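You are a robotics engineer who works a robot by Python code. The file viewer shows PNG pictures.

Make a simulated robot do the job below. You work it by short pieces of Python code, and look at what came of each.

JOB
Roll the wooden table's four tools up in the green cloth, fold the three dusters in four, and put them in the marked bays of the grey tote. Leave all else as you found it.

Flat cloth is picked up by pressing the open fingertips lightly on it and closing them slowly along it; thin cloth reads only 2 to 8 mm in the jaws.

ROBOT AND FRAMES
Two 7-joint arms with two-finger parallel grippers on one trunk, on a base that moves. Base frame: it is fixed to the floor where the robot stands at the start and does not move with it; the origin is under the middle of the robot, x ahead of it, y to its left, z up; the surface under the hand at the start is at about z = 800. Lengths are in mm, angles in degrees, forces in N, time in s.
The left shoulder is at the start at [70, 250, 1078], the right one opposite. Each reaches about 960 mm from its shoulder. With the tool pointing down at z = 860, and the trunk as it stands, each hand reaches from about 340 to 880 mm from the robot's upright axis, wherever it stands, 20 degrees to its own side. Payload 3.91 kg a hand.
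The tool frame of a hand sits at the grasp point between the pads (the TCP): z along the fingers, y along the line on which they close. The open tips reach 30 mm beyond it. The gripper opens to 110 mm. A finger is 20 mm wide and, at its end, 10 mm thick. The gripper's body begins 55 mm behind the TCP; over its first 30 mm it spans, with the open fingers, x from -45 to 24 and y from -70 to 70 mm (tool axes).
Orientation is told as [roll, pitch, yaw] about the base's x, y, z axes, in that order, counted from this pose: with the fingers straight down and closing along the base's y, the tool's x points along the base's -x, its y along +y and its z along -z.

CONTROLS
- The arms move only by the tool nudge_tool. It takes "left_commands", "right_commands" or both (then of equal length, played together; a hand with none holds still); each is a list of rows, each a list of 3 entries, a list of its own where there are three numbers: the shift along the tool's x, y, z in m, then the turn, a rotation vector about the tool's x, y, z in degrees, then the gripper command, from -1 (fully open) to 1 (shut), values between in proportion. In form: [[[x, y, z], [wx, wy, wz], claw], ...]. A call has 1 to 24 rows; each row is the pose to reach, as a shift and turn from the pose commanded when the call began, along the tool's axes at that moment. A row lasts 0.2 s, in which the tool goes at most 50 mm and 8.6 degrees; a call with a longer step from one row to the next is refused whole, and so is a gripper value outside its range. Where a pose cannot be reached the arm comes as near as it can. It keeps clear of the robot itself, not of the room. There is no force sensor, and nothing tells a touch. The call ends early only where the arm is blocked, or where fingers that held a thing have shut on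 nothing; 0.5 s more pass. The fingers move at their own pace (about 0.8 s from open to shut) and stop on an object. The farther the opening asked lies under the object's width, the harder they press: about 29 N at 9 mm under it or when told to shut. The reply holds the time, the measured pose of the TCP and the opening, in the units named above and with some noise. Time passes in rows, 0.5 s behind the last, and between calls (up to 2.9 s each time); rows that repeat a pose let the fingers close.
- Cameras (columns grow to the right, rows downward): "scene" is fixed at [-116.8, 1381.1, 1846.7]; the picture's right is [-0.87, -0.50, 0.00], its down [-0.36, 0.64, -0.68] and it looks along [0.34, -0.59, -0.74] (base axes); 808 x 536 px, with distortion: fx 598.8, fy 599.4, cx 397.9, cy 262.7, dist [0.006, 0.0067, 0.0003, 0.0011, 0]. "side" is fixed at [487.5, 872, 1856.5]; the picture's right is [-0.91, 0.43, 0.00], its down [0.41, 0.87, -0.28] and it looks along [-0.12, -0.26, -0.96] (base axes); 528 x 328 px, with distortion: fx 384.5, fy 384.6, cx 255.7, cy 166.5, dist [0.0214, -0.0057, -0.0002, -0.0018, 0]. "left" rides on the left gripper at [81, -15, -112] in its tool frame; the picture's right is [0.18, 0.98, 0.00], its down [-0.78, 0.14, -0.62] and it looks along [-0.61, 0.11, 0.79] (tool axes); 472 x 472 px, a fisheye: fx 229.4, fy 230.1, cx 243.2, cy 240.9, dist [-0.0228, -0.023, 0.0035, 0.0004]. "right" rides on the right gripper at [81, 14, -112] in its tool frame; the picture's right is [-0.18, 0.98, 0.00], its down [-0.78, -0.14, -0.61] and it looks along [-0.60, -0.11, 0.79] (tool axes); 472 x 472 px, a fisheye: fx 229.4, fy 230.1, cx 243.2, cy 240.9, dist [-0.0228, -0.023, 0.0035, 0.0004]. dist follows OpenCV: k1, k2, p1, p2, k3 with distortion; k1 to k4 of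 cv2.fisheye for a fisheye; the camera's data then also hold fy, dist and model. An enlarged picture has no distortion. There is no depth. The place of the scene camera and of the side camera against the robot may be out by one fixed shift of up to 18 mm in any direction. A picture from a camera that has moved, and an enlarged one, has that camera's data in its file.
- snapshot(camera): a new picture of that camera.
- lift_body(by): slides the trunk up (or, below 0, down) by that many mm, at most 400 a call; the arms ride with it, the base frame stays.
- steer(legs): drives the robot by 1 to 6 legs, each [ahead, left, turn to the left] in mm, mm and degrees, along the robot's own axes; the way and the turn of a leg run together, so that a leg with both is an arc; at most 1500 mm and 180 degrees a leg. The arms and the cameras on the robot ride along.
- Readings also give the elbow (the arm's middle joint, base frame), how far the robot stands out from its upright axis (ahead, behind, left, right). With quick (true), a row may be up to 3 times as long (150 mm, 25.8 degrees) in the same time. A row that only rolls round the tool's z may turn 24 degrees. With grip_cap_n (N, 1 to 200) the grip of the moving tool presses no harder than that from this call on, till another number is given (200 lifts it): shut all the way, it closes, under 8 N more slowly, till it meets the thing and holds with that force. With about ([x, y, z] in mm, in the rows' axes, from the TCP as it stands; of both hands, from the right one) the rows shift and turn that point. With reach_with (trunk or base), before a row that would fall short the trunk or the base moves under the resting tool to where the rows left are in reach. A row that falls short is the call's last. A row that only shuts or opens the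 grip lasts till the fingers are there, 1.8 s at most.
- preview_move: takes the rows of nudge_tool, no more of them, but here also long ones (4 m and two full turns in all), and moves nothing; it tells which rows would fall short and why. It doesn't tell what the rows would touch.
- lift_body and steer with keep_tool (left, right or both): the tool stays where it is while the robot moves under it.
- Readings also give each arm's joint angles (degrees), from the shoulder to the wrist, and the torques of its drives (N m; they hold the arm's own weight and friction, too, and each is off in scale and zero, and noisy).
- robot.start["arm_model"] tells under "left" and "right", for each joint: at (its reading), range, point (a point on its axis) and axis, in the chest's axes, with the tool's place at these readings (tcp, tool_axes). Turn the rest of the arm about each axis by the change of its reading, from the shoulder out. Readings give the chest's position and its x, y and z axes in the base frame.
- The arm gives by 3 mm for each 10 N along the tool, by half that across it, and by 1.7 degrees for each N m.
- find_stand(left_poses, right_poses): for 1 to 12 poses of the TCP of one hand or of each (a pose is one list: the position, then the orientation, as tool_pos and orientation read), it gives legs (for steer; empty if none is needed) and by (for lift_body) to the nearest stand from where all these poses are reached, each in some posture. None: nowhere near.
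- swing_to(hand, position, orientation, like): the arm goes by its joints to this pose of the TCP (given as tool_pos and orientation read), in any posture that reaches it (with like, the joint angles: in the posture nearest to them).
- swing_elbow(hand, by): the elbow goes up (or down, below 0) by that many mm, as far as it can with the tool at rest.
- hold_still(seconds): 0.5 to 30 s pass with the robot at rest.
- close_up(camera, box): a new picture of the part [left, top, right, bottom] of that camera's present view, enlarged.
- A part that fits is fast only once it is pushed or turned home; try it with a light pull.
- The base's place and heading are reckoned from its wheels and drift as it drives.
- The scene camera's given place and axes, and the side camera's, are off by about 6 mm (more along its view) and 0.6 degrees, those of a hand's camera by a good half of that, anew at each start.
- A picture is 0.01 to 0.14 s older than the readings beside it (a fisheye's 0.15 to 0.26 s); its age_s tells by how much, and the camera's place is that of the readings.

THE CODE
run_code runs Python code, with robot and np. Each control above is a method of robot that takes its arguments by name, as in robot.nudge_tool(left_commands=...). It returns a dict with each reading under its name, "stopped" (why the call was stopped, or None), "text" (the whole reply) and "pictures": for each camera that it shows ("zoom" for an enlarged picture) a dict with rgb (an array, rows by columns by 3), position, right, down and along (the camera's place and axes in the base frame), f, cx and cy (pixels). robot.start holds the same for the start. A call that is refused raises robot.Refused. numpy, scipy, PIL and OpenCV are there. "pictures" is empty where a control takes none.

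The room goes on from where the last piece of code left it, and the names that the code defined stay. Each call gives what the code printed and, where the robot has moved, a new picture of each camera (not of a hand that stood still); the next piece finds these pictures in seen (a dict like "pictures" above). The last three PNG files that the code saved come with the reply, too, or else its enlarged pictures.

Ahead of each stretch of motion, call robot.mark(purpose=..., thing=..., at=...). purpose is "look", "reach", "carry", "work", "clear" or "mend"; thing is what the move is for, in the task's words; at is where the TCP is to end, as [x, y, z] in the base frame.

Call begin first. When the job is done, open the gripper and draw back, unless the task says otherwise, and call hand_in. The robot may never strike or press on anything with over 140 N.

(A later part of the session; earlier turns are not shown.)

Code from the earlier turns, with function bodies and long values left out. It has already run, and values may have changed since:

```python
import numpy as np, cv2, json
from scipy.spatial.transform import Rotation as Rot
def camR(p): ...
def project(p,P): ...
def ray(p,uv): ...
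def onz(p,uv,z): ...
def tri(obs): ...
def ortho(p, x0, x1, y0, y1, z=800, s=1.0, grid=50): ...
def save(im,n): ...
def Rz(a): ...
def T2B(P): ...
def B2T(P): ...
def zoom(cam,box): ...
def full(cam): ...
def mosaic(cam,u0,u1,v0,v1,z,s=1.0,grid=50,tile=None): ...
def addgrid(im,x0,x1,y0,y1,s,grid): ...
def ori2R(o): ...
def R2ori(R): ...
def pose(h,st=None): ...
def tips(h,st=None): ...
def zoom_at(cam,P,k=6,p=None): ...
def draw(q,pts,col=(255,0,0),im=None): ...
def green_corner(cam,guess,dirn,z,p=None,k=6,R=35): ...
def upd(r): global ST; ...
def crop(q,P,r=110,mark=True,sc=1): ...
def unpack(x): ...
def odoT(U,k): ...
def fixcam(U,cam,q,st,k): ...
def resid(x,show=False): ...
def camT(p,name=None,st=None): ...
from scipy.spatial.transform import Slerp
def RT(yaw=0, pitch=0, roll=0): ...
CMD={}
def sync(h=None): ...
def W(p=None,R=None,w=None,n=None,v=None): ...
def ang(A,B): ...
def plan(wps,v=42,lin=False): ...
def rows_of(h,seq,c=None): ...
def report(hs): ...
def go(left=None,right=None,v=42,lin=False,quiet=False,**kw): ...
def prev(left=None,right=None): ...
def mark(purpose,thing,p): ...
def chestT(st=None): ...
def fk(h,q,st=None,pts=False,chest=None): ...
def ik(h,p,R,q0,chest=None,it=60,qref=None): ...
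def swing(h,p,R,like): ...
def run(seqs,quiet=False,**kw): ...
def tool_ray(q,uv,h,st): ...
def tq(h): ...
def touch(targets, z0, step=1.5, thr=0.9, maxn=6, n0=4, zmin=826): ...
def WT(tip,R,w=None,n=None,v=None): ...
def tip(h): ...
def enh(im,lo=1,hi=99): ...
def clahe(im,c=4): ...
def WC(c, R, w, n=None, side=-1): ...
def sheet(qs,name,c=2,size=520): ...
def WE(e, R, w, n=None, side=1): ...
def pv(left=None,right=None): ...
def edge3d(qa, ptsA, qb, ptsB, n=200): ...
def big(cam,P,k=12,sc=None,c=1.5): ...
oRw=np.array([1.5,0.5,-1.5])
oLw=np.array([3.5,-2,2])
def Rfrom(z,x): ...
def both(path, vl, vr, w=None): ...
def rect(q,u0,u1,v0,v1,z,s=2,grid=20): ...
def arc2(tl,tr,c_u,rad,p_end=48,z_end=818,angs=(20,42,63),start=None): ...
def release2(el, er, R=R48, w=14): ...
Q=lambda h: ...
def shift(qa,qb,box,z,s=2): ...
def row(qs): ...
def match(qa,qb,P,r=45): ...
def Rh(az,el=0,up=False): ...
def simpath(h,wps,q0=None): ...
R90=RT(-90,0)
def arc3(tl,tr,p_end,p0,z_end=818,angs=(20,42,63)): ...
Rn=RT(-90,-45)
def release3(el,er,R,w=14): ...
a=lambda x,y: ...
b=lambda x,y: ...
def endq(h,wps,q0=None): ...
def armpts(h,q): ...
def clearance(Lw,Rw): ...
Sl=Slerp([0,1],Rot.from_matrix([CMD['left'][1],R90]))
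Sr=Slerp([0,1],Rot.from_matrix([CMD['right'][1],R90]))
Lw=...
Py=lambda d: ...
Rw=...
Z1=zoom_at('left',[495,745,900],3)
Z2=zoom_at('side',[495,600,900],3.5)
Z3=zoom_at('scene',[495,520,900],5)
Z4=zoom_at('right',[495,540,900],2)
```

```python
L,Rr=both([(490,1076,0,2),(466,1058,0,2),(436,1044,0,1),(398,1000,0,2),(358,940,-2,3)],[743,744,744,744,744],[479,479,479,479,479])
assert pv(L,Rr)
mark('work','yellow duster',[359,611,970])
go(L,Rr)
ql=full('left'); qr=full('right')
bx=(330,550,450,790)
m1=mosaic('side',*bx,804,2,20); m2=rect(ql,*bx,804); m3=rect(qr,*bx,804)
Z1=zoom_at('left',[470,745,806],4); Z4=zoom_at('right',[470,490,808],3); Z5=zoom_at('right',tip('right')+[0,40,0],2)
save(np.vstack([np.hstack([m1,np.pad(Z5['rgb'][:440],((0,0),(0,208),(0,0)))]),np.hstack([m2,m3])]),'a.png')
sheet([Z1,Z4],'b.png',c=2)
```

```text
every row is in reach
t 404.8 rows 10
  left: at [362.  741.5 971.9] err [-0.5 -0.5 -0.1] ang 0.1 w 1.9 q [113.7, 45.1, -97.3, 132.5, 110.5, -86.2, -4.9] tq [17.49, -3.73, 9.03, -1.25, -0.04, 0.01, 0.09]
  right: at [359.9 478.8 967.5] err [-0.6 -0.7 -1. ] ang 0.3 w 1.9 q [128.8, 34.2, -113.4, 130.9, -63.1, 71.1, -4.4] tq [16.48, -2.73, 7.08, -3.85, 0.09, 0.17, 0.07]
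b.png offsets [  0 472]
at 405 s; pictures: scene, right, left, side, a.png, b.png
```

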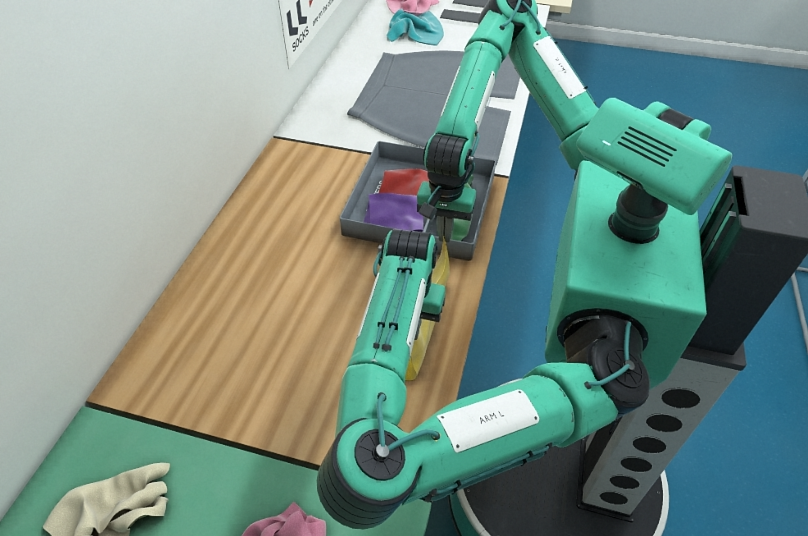

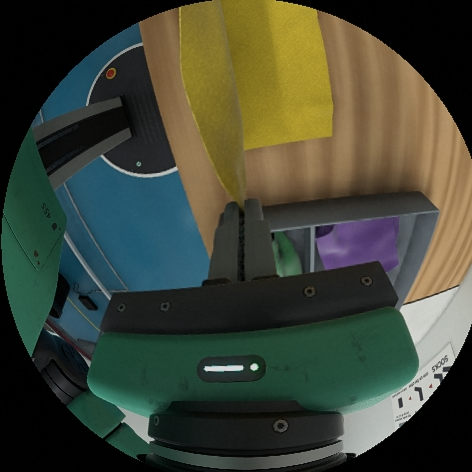

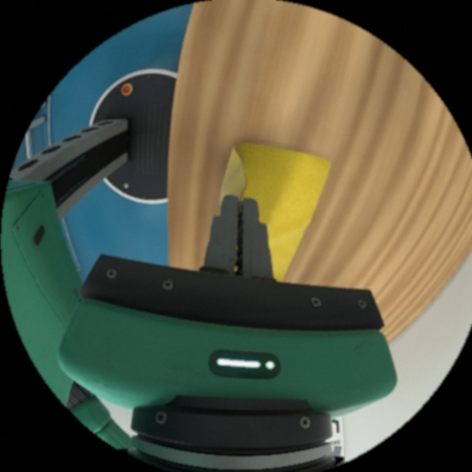

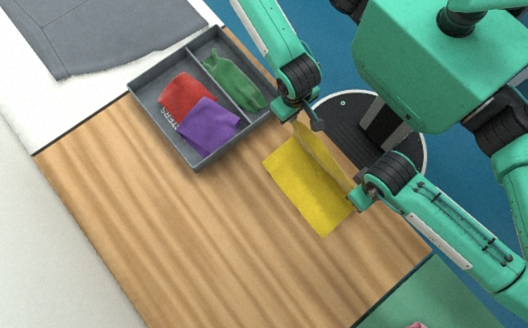

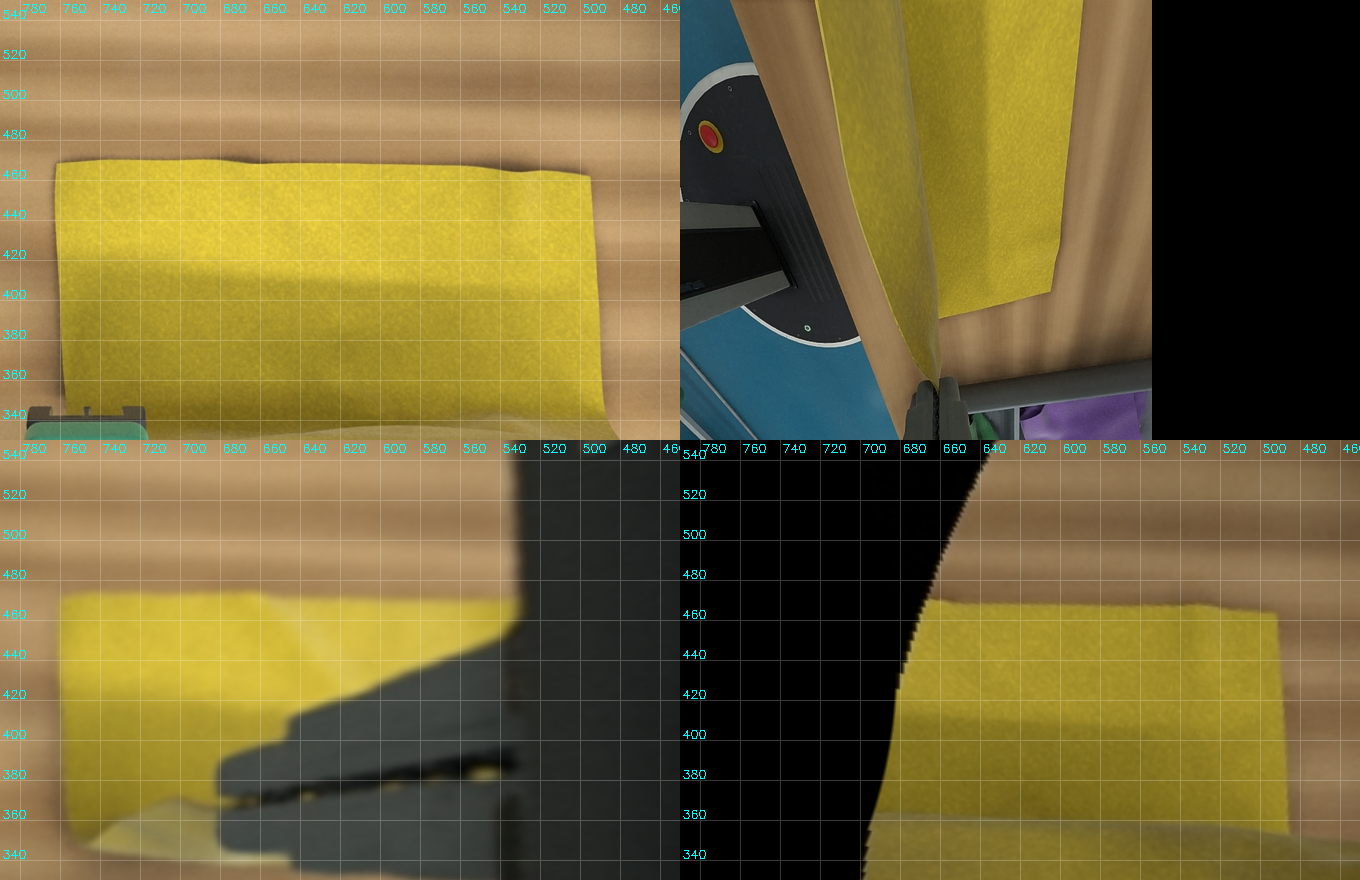

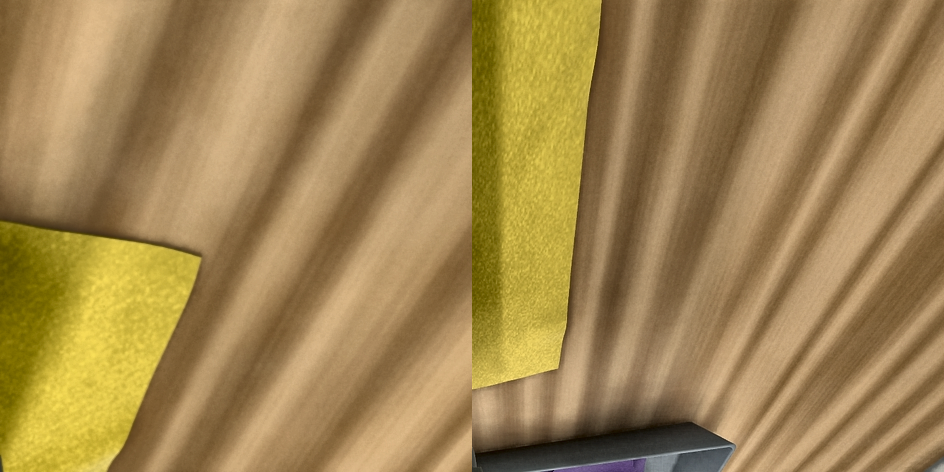

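```python
Z1=zoom_at('left',tip('left'),6); Z4=zoom_at('right',tip('right'),6); Z2=zoom_at('side',tip('right'),12); Z3=zoom_at('scene',tip('right'),14); Z5=zoom_at('side',[350,610,920],4)
sheet([Z1,Z4,Z2],'a.png',c=2); sheet([Z3,Z5],'b.png',c=2)
```

```text
a.png offsets [  0 472 944]
b.png offsets [  0 808]
at 405 s; pictures: a.png, b.png
```

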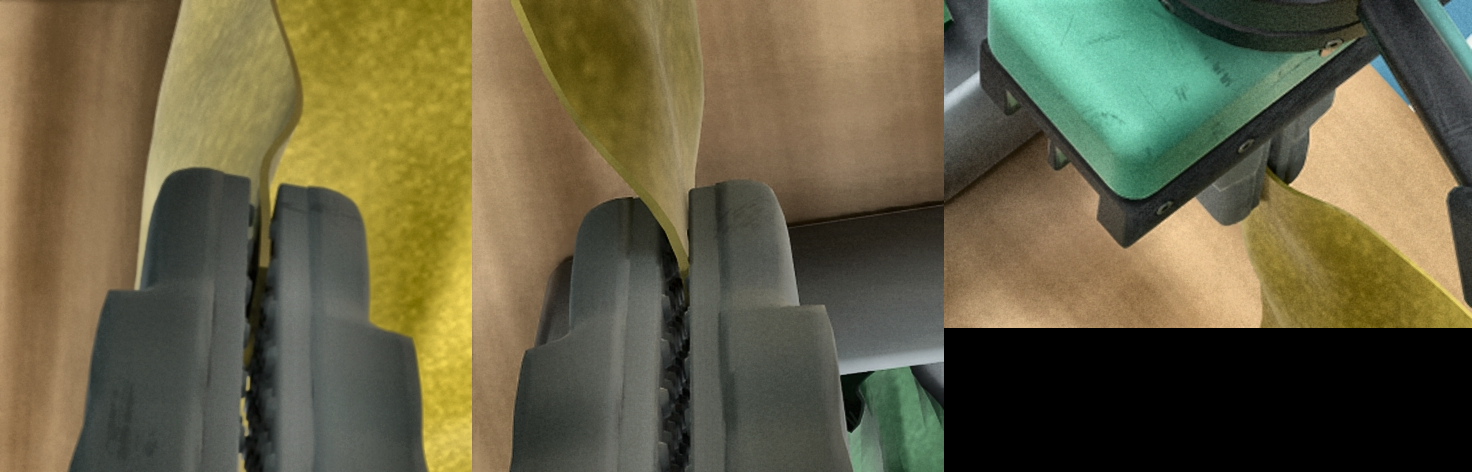

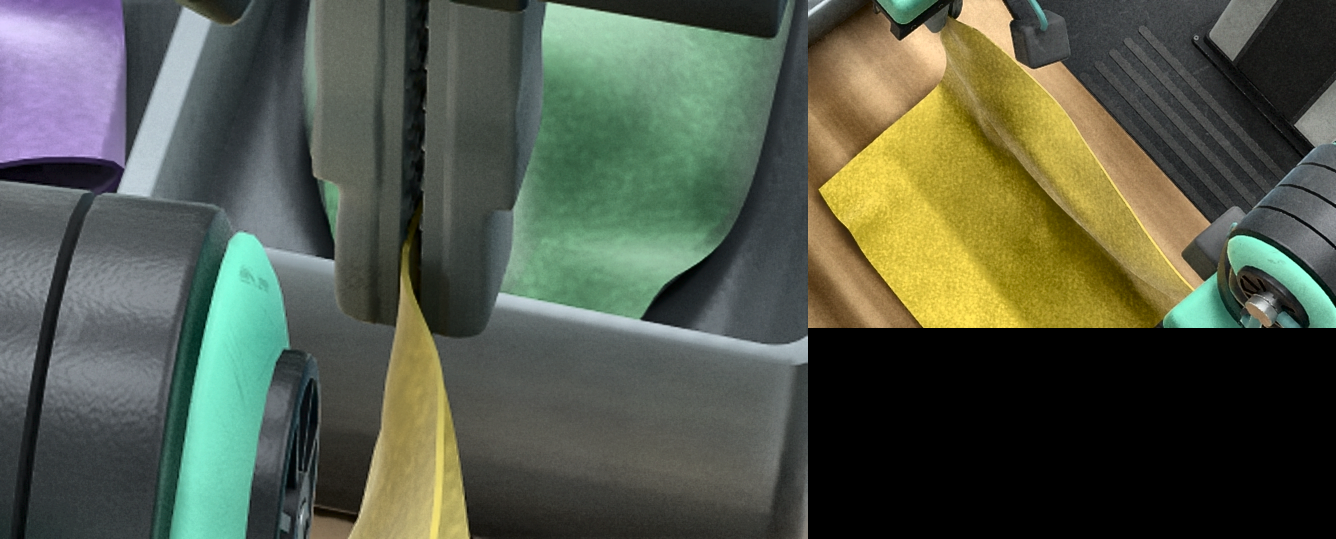

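```python
L,Rr=arc3((451,760),(445,490),-45,-2)
L[0]['p']+=[0,2,0]; Rr[0]['p']+=[0,-2,0]; L[1]['p']+=[0,1.5,0]; Rr[1]['p']+=[0,-1.5,0]; L[2]['p']+=[0,1,0]; Rr[2]['p']+=[0,-1,0]
for a,b in zip(L,Rr): print((a['p']+30*a['R'][:,2]-oLw).round(0),(b['p']+30*b['R'][:,2]-oRw).round(0))
assert pv(L,Rr)
mark('work','yellow duster',[469,625,839])
go(L[:3],Rr[:3])
bx=(300,520,450,790)
m1=mosaic('side',*bx,804,2,20); m4=mosaic('scene',*bx,804,2,20)
save(np.hstack([m1,m4]),'a.png')
ql=zoom_at('left',tip('left'),2.5); qr=zoom_at('right',tip('right')+[0,30,0],2)
sheet([ql,qr],'b.png',c=1.5)
```

```text
[388. 750. 916.] [386. 479. 916.]
[418. 753. 889.] [414. 483. 889.]
[439. 756. 861.] [434. 486. 861.]
[451. 760. 818.] [445. 490. 818.]
every row is in reach
t 406.8 rows 6
  left: at [459.5 753.  887.2] err [-0.4 -1.2 -0.3] ang 0.3 w 1.9 q [97.6, 36.8, -103.4, 99.6, 125.5, -97.9, -29.4] tq [25.14, -0.37, 10.82, 0.47, 0.46, -0.48, 0.1]
  right: at [452.  486.  883.4] err [-0.6 -0.2 -0.6] ang 0.3 w 1.9 q [107.0, 27.0, -116.5, 99.0, -45.0, 86.5, -30.3] tq [23.35, -0.57, 8.42, -1.56, 0.36, 0.4, 0.09]
b.png offsets [  0 472]
at 407 s; pictures: scene, right, left, side, a.png, b.png
```

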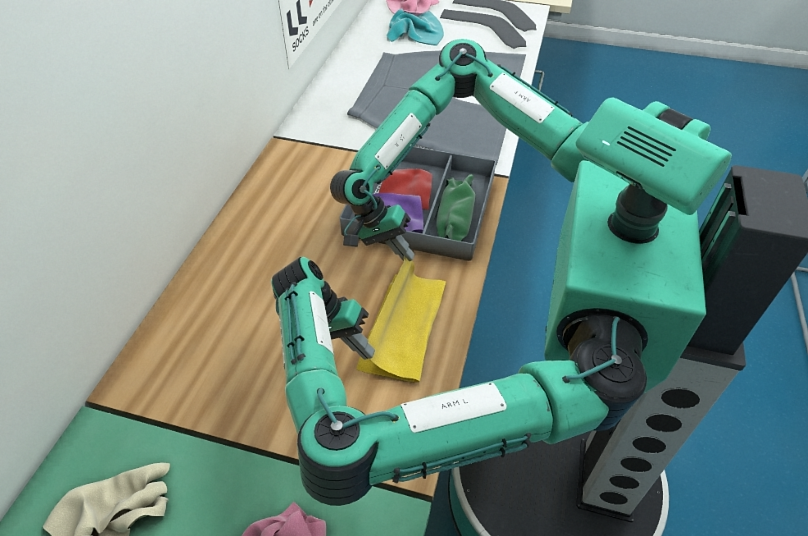

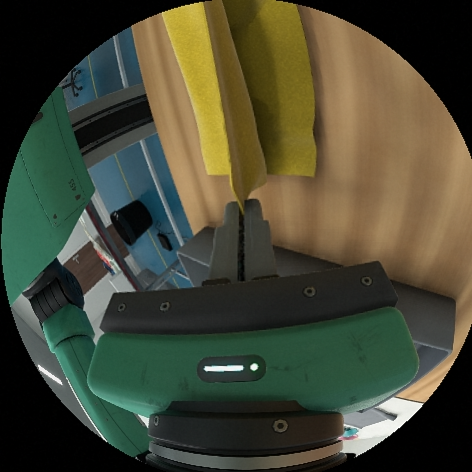

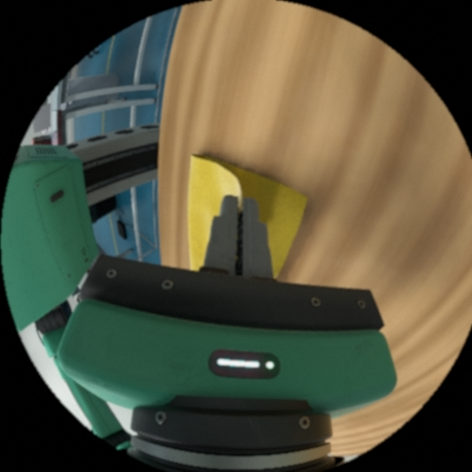

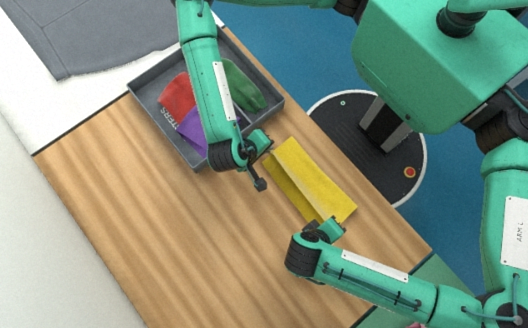

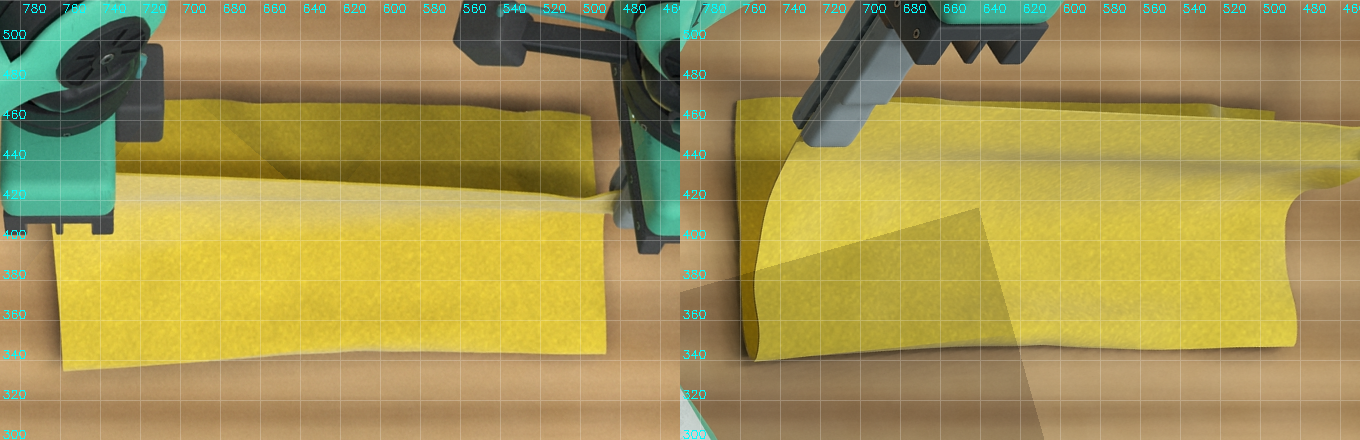

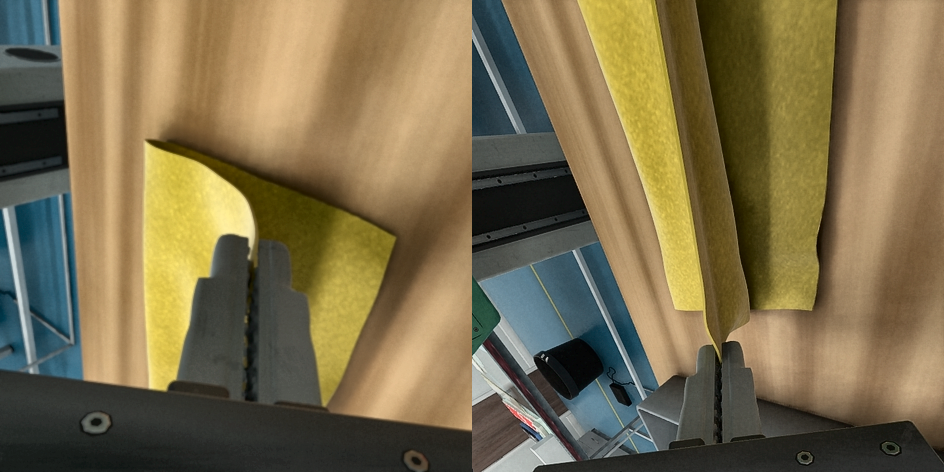

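```python
def both2(path):
    L=[];Rr=[]
    for (ul,vl,ur,vr,z,p,n) in path:
        R=RT(-90,p); L.append(WT(oLw+[ul,vl,z],R,None,n)); Rr.append(WT(oRw+[ur,vr,z],R,None,n))
    return L,Rr
L,Rr=both2([(392,756,386,487,898,-32,2),(341,756,331,487,913,-24,3)])
assert pv(L,Rr)
mark('mend','yellow duster',[348,621,940])
go(L,Rr)
m1=mosaic('side',*bx,804,2,20)
ql=zoom_at('left',tip('left')+[0,0,-50],2.5); qr=zoom_at('right',tip('right')+[0,10,-50],2)
save(np.hstack([np.pad(m1,((0,32),(0,0),(0,0))),clahe(ql['rgb'],1.5)]),'a.png'); sheet([qr],'b.png',c=1.5)
save(np.hstack([rect(full('left'),*bx,804),rect(full('right'),*bx,804)]),'c.png')
```

```text
every row is in reach
t 408.5 rows 5
  left: at [356.3 754.  942.7] err [-0.4  0.   0.3] ang 0.2 w 1.9 q [106.2, 45.2, -99.9, 124.0, 123.6, -90.6, -13.9] tq [19.28, -3.53, 9.92, -0.56, 0.57, -0.22, 0.04]
  right: at [344.3 487.4 938.9] err [-0.4 -0.1 -0. ] ang 0.2 w 1.9 q [119.1, 32.5, -114.0, 123.3, -48.5, 75.6, -13.8] tq [18.24, -2.05, 7.16, -2.94, 0.37, 0.19, 0.0]
b.png offsets [0]
at 409 s; pictures: scene, right, left, side, a.png, b.png, c.png
```

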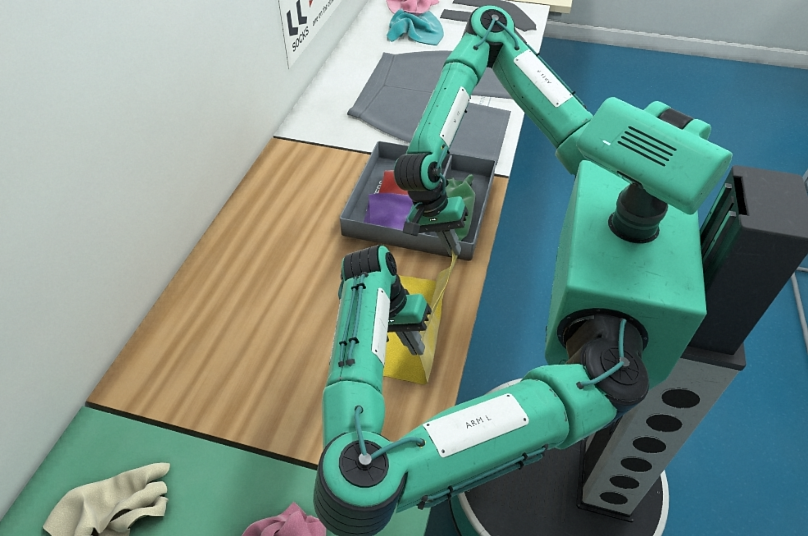

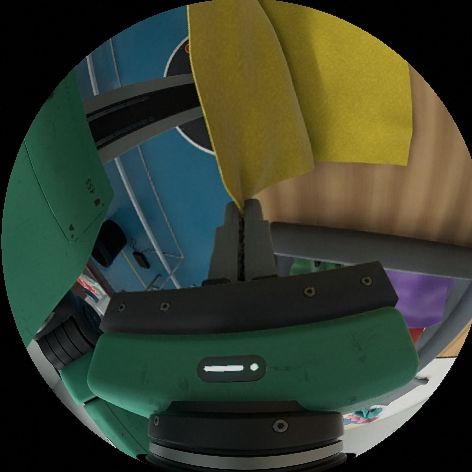

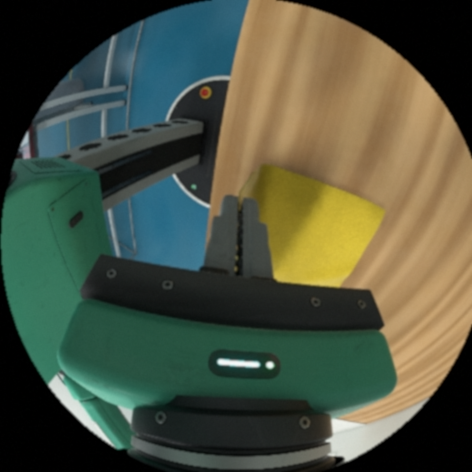

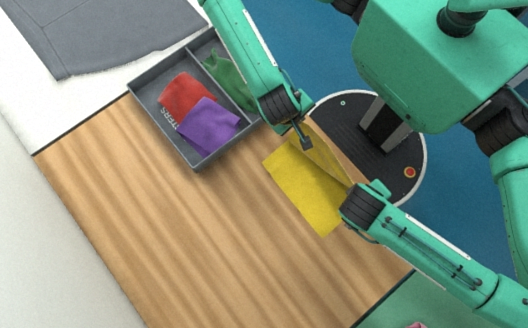

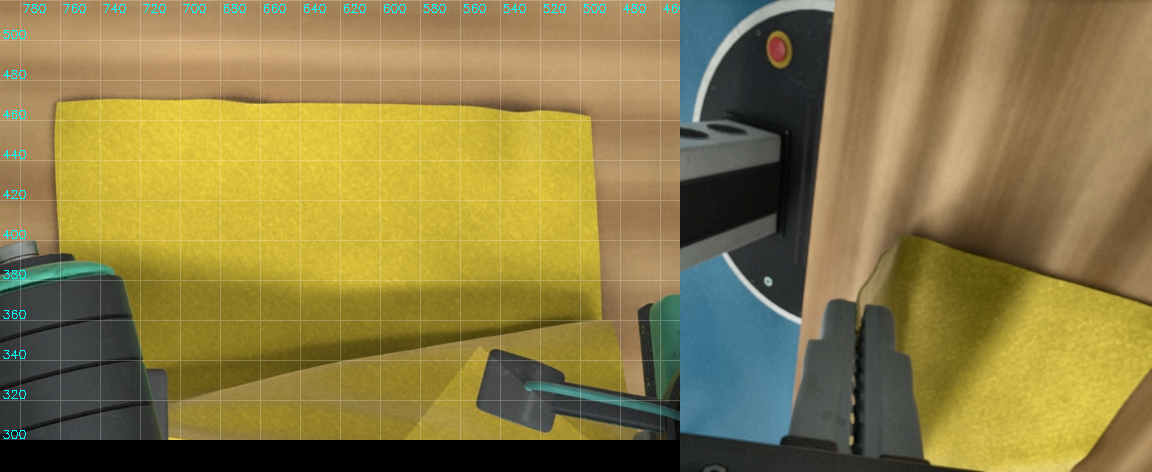

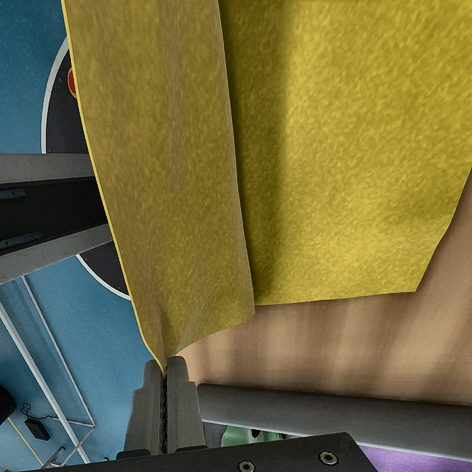

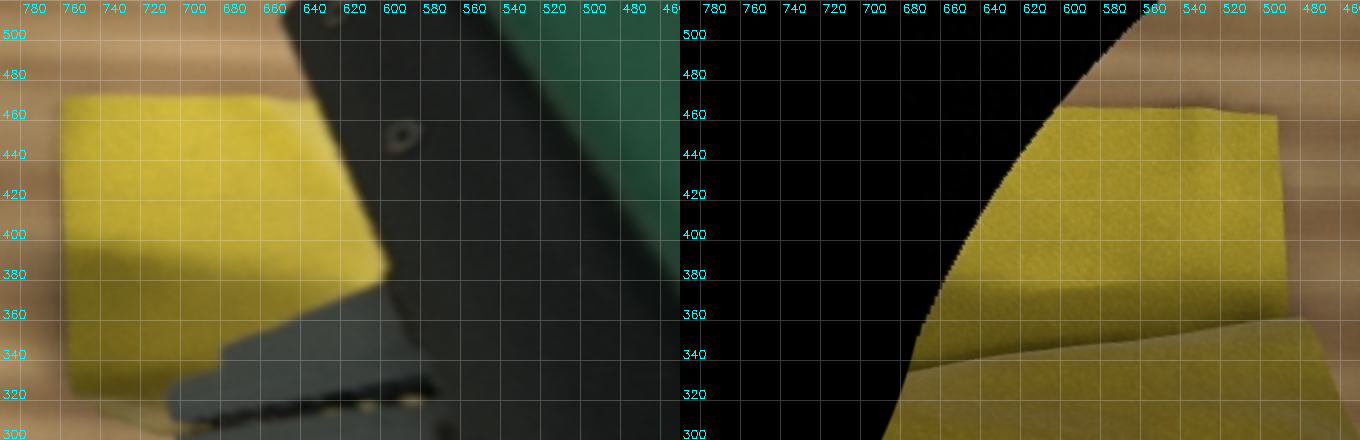

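```python
R=RT(-90,-20)
L=[WT(oLw+[326,755,922],R,None,2),WT(oLw+[326,755,914],R,None,2)]
Rr=[WT(oRw+[303,487,921],R,None,2),WT(oRw+[303,487,901],R,None,2)]
assert pv(L,Rr)
mark('mend','yellow duster',[325,621,935])
go(L,Rr)
m1=mosaic('side',*bx,804,2,20)
qr=zoom_at('right',tip('right')+[10,10,-50],2)
save(np.hstack([np.pad(m1,((0,32),(0,0),(0,0))),clahe(qr['rgb'],1.5)]),'a.png')
save(np.hstack([rect(full('left'),*bx,804),rect(full('right'),*bx,804)]),'c.png')
```

```text
every row is in reach
t 410.1 rows 4
  left: at [340.1 752.8 944.1] err [ 0.4 -0.2 -0.1] ang 0.2 w 1.9 q [107.4, 46.0, -99.1, 128.5, 121.2, -88.8, -10.4] tq [18.64, -2.55, 9.99, -0.31, 0.39, -0.06, 0.1]
  right: at [314.3 487.3 927.4] err [-0.4 -0.2 -0.3] ang 0.2 w 1.9 q [120.9, 32.4, -114.9, 130.1, -52.6, 70.0, -8.3] tq [17.58, -1.79, 6.76, -2.45, 0.13, 0.02, 0.14]
at 410 s; pictures: scene, right, left, side, a.png, c.png
```

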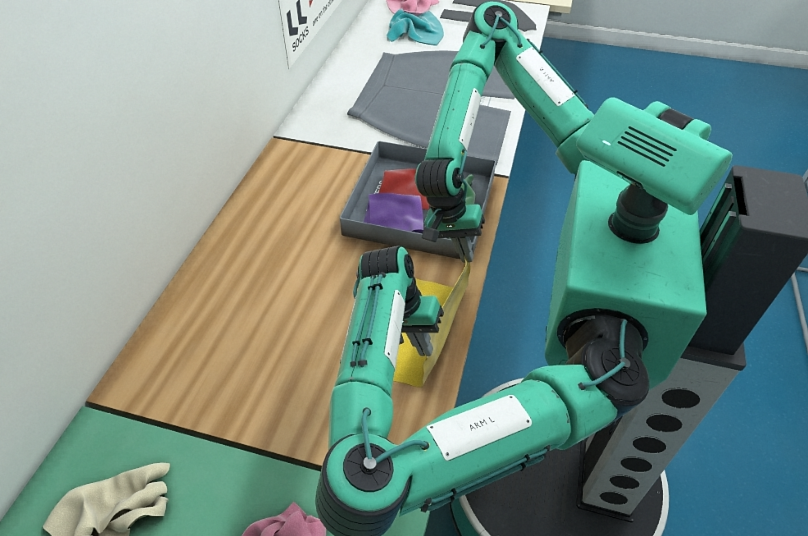

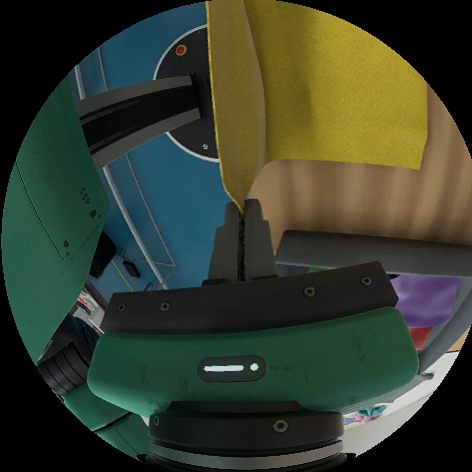

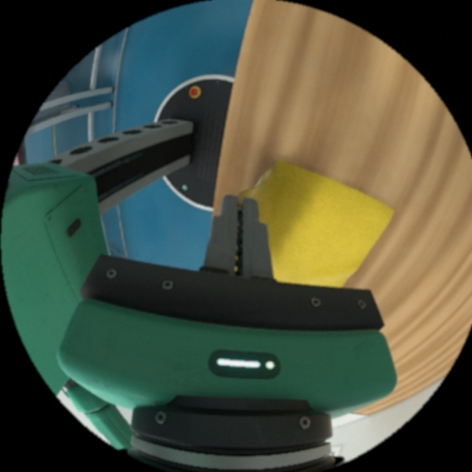

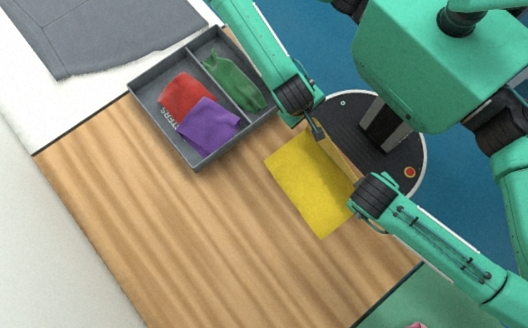

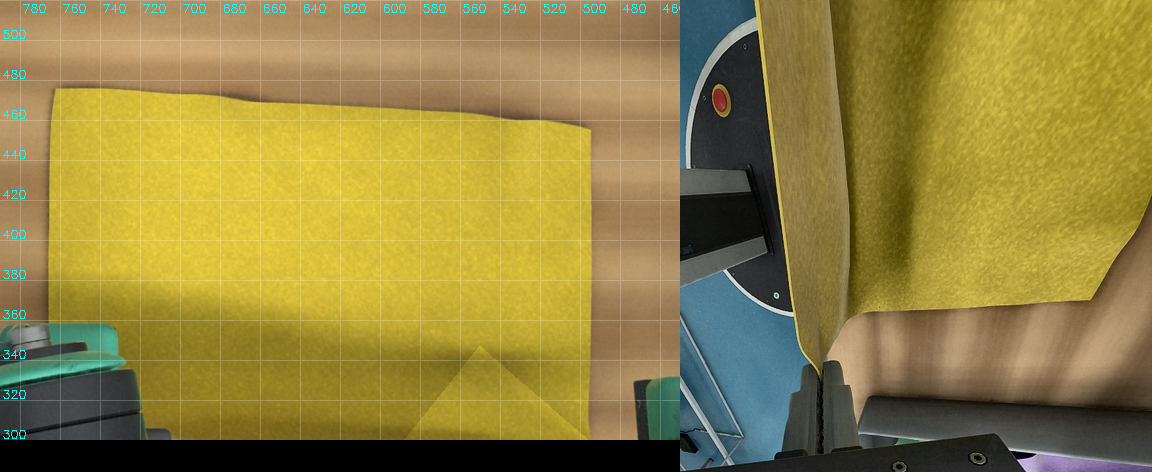

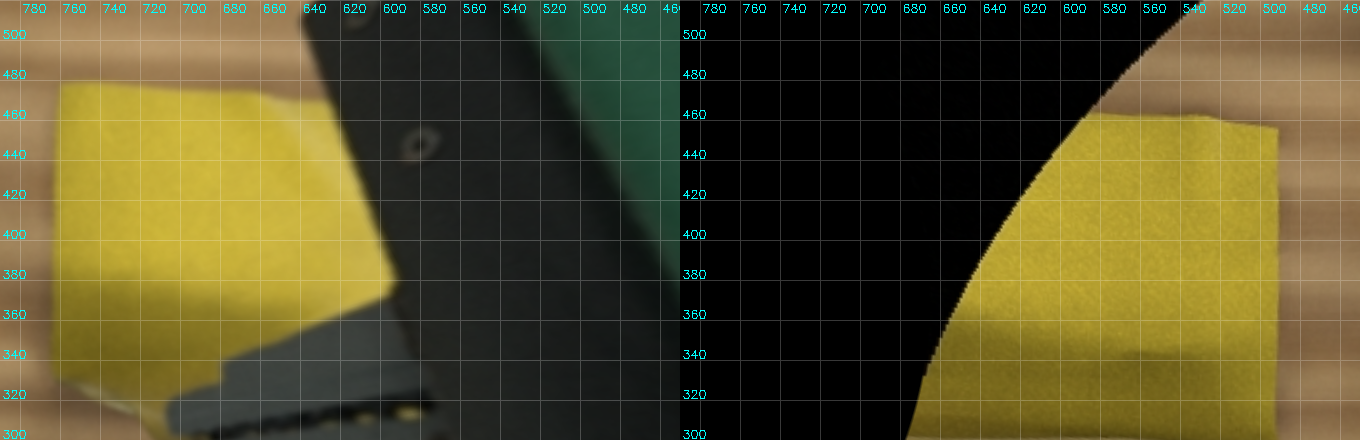

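```python
L,Rr=both2([(378,757,356,488,909,-28,2),(420,758,399,489.5,883,-36,2),(445,759,426,490.5,852,-43,2),(457,759,439,491,818,-45,2)])
assert pv(L,Rr)
mark('work','yellow duster',[469,625,839])
go(L,Rr)
m1=mosaic('side',*bx,804,2,20); m4=mosaic('scene',*bx,804,2,20)
save(np.hstack([m1,m4]),'a.png')
ql=zoom_at('left',tip('left'),2.5); qr=zoom_at('right',tip('right')+[0,30,0],2)
sheet([ql,qr],'b.png',c=1.5)
```

```text
every row is in reach
t 412.7 rows 8
  left: at [482.2 756.3 841.8] err [ 0.5 -0.7  0.6] ang 0.3 w 1.9 q [92.2, 32.5, -106.0, 88.6, 128.4, -101.9, -35.8] tq [25.73, -1.51, 10.39, 0.95, 0.67, -0.51, 0.05]
  right: at [461.6 491.1 837.3] err [-0.1 -0.4 -0.4] ang 0.4 w 1.9 q [99.9, 23.6, -117.7, 90.6, -41.8, 90.2, -34.9] tq [24.29, -0.3, 8.27, -1.56, 0.49, 0.49, 0.08]
b.png offsets [  0 472]
at 413 s; pictures: scene, right, left, side, a.png, b.png
```

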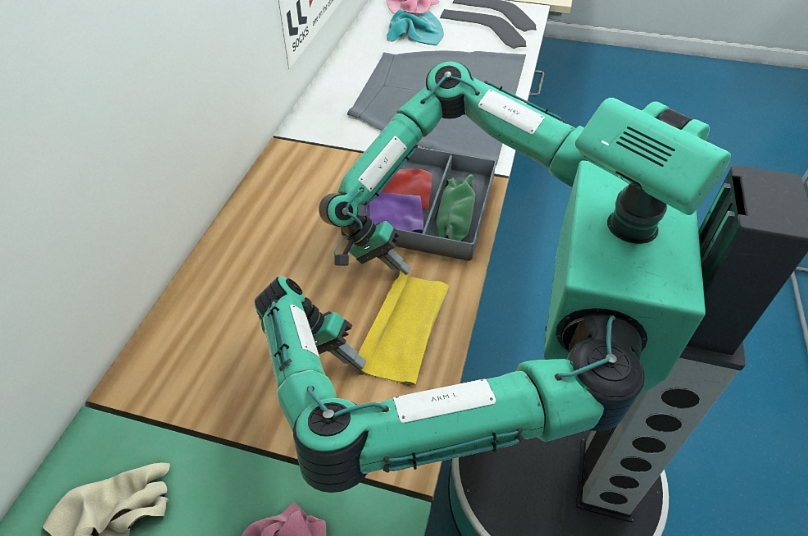

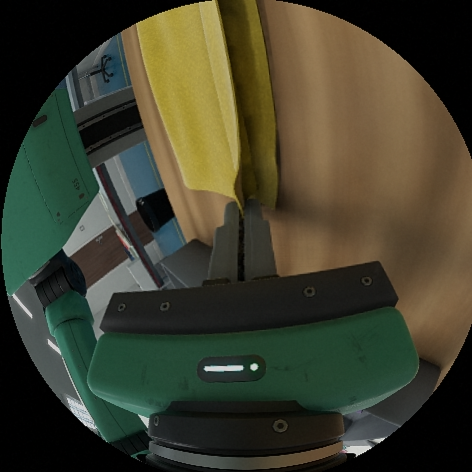

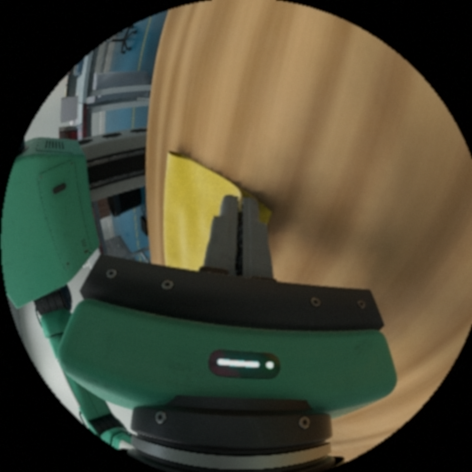

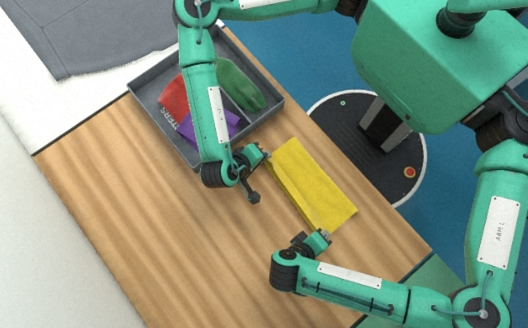

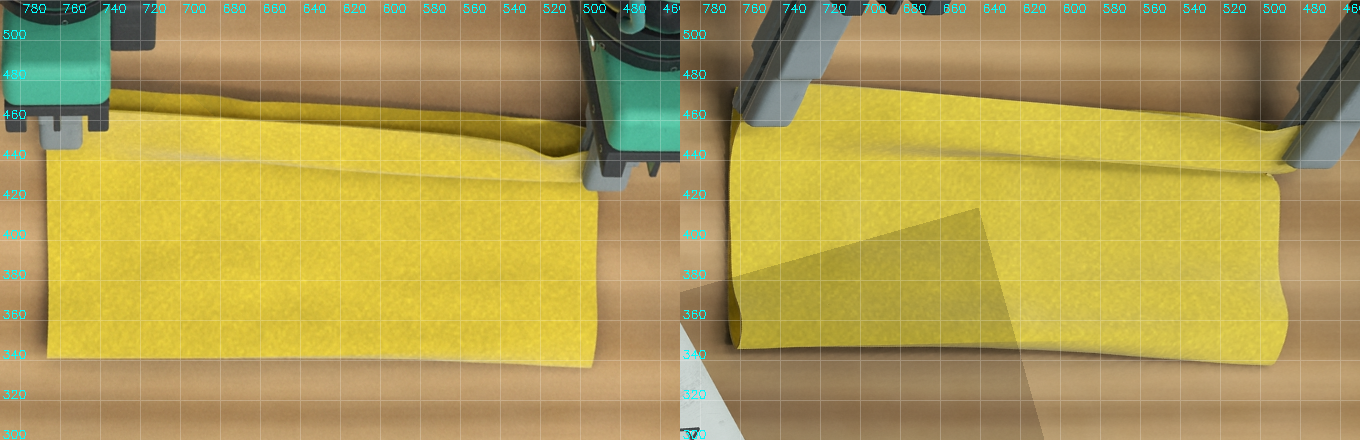

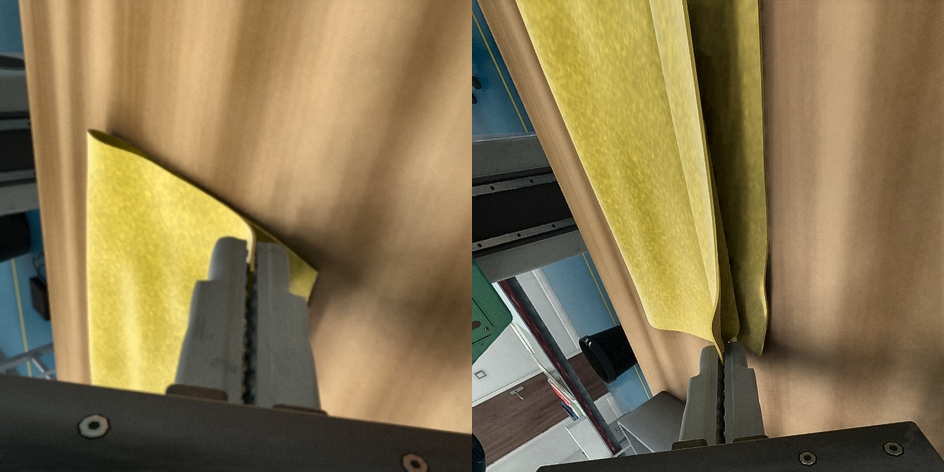

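```python
L,Rr=release3((456,759,813.5),(440,491,813.5),Rn)
assert pv(L,Rr)
mark('clear','yellow duster',[505,625,845])
go(L,Rr)
m1=mosaic('side',*bx,804,2,20); m4=mosaic('scene',*bx,804,2,20)
save(np.hstack([m1,m4]),'a.png')
ql=zoom_at('left',tip('left')+[-25,0,-10],2.5); qr=zoom_at('right',tip('right')+[-25,0,-10],2.5)
sheet([ql,qr],'b.png',c=1.5)
```

```text
every row is in reach
t 414.4 rows 6
  left: at [512.  756.8 847.1] err [ 0.2 -0.2  0.4] ang 0.1 w 14.3 q [92.2, 29.9, -105.5, 82.0, 128.4, -105.0, -38.8] tq [27.66, -0.51, 10.83, 0.92, 0.55, -0.36, 0.1]
  right: at [493.6 490.5 842.5] err [-0.1 -1.  -0.7] ang 0.2 w 14.3 q [99.8, 21.5, -118.0, 83.8, -40.8, 93.8, -38.3] tq [25.31, -0.82, 8.64, -1.71, 0.39, 0.4, 0.09]
b.png offsets [  0 472]
at 414 s; pictures: scene, right, left, side, a.png, b.png
```

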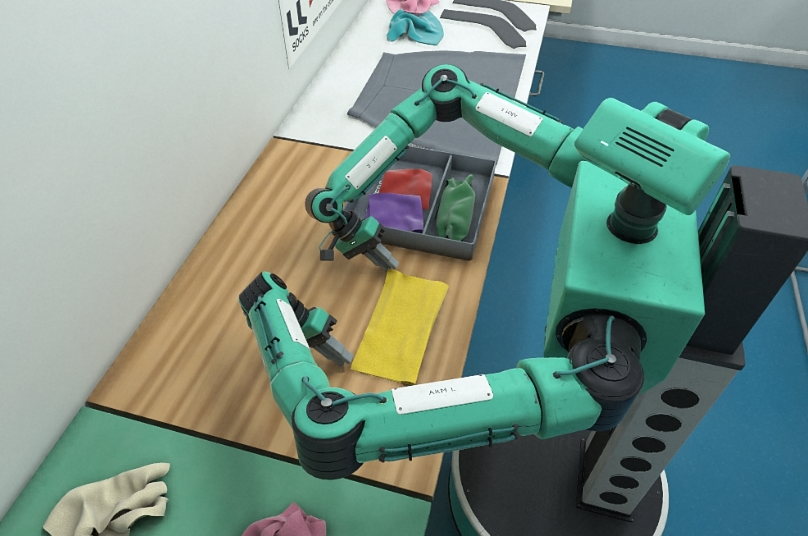

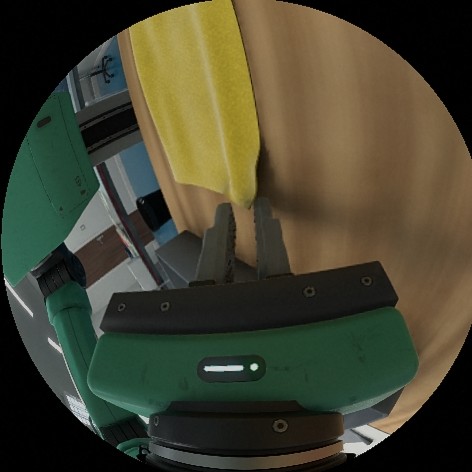

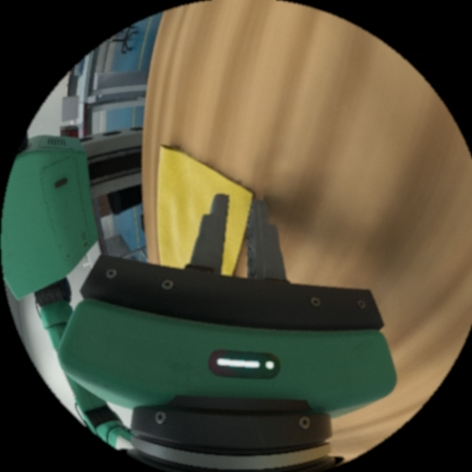

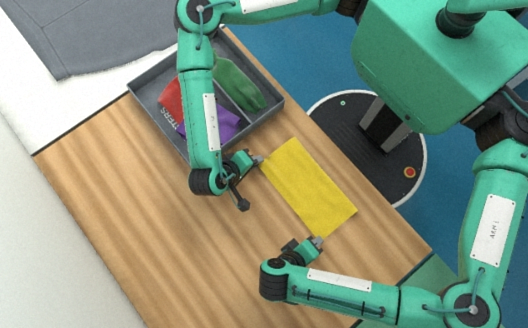

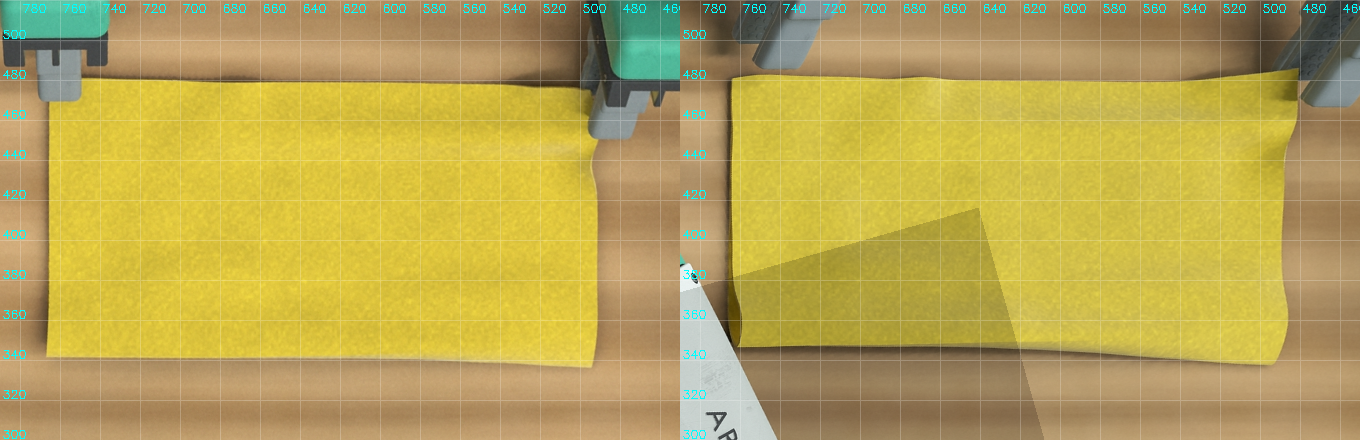

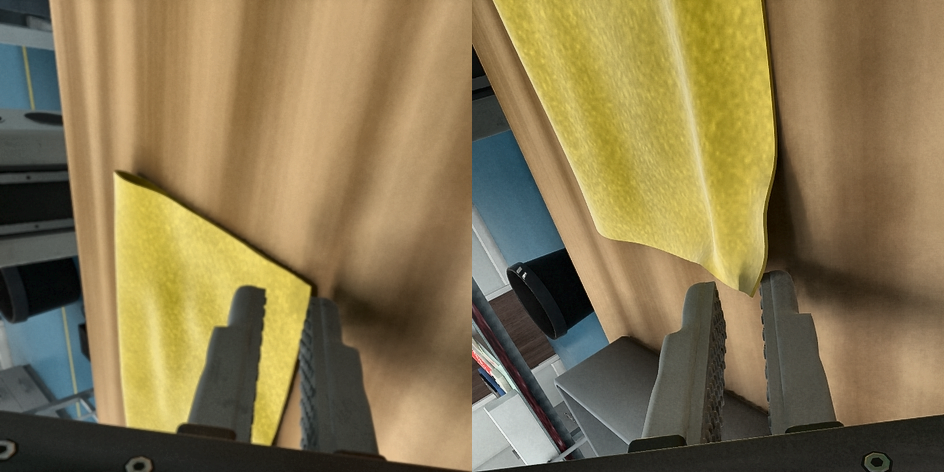

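```python
Rm=RT(-0.5,0)
L=[WT(oLw+[510,762,838],RT(-90,-43),18,1),WT(oLw+[525,785,875],RT(-90,-33),24,2),WT(oLw+[520,840,935],RT(-90,-12),40,5),WT(oLw+[500,870,965],RT(-90,5),50,5)]
Rr=[WT(oRw+[492,493,832],RT(-90,-43),16,1),WT(oRw+[490,512,864],RT(-75,-34),22,2),WT(oRw+[450,578,872],RT(-38,-16),36,5),WT(oRw+[409,628.5,835],Rm,46,5)]
assert pv(L,Rr)
mark('reach','yellow duster',[409,628,832])
go(L,Rr)
m1=mosaic('right',*bx,805,2,20,tile=2.5); m2=mosaic('side',*bx,804,2,20)
save(np.hstack([m1,m2]),'a.png')
```

```text
every row is in reach
t 418.5 rows 14
  left: at [501.  868.  997.2] err [ 0.1 -0.   0.3] ang 0.4 w 51.2 q [113.4, 56.9, -99.4, 114.0, 101.5, -91.1, -34.3] tq [18.98, -5.79, 10.76, -1.26, 0.0, 0.07, 0.1]
  right: at [410.7 629.4 862.6] err [ 0.2  0.4 -0.9] ang 0.3 w 44.3 q [104.9, 12.0, -106.3, 112.4, -81.2, 72.9, -82.2] tq [20.94, 0.69, 8.84, -1.67, 0.02, 0.05, 0.12]
at 419 s; pictures: scene, right, left, side, a.png
```

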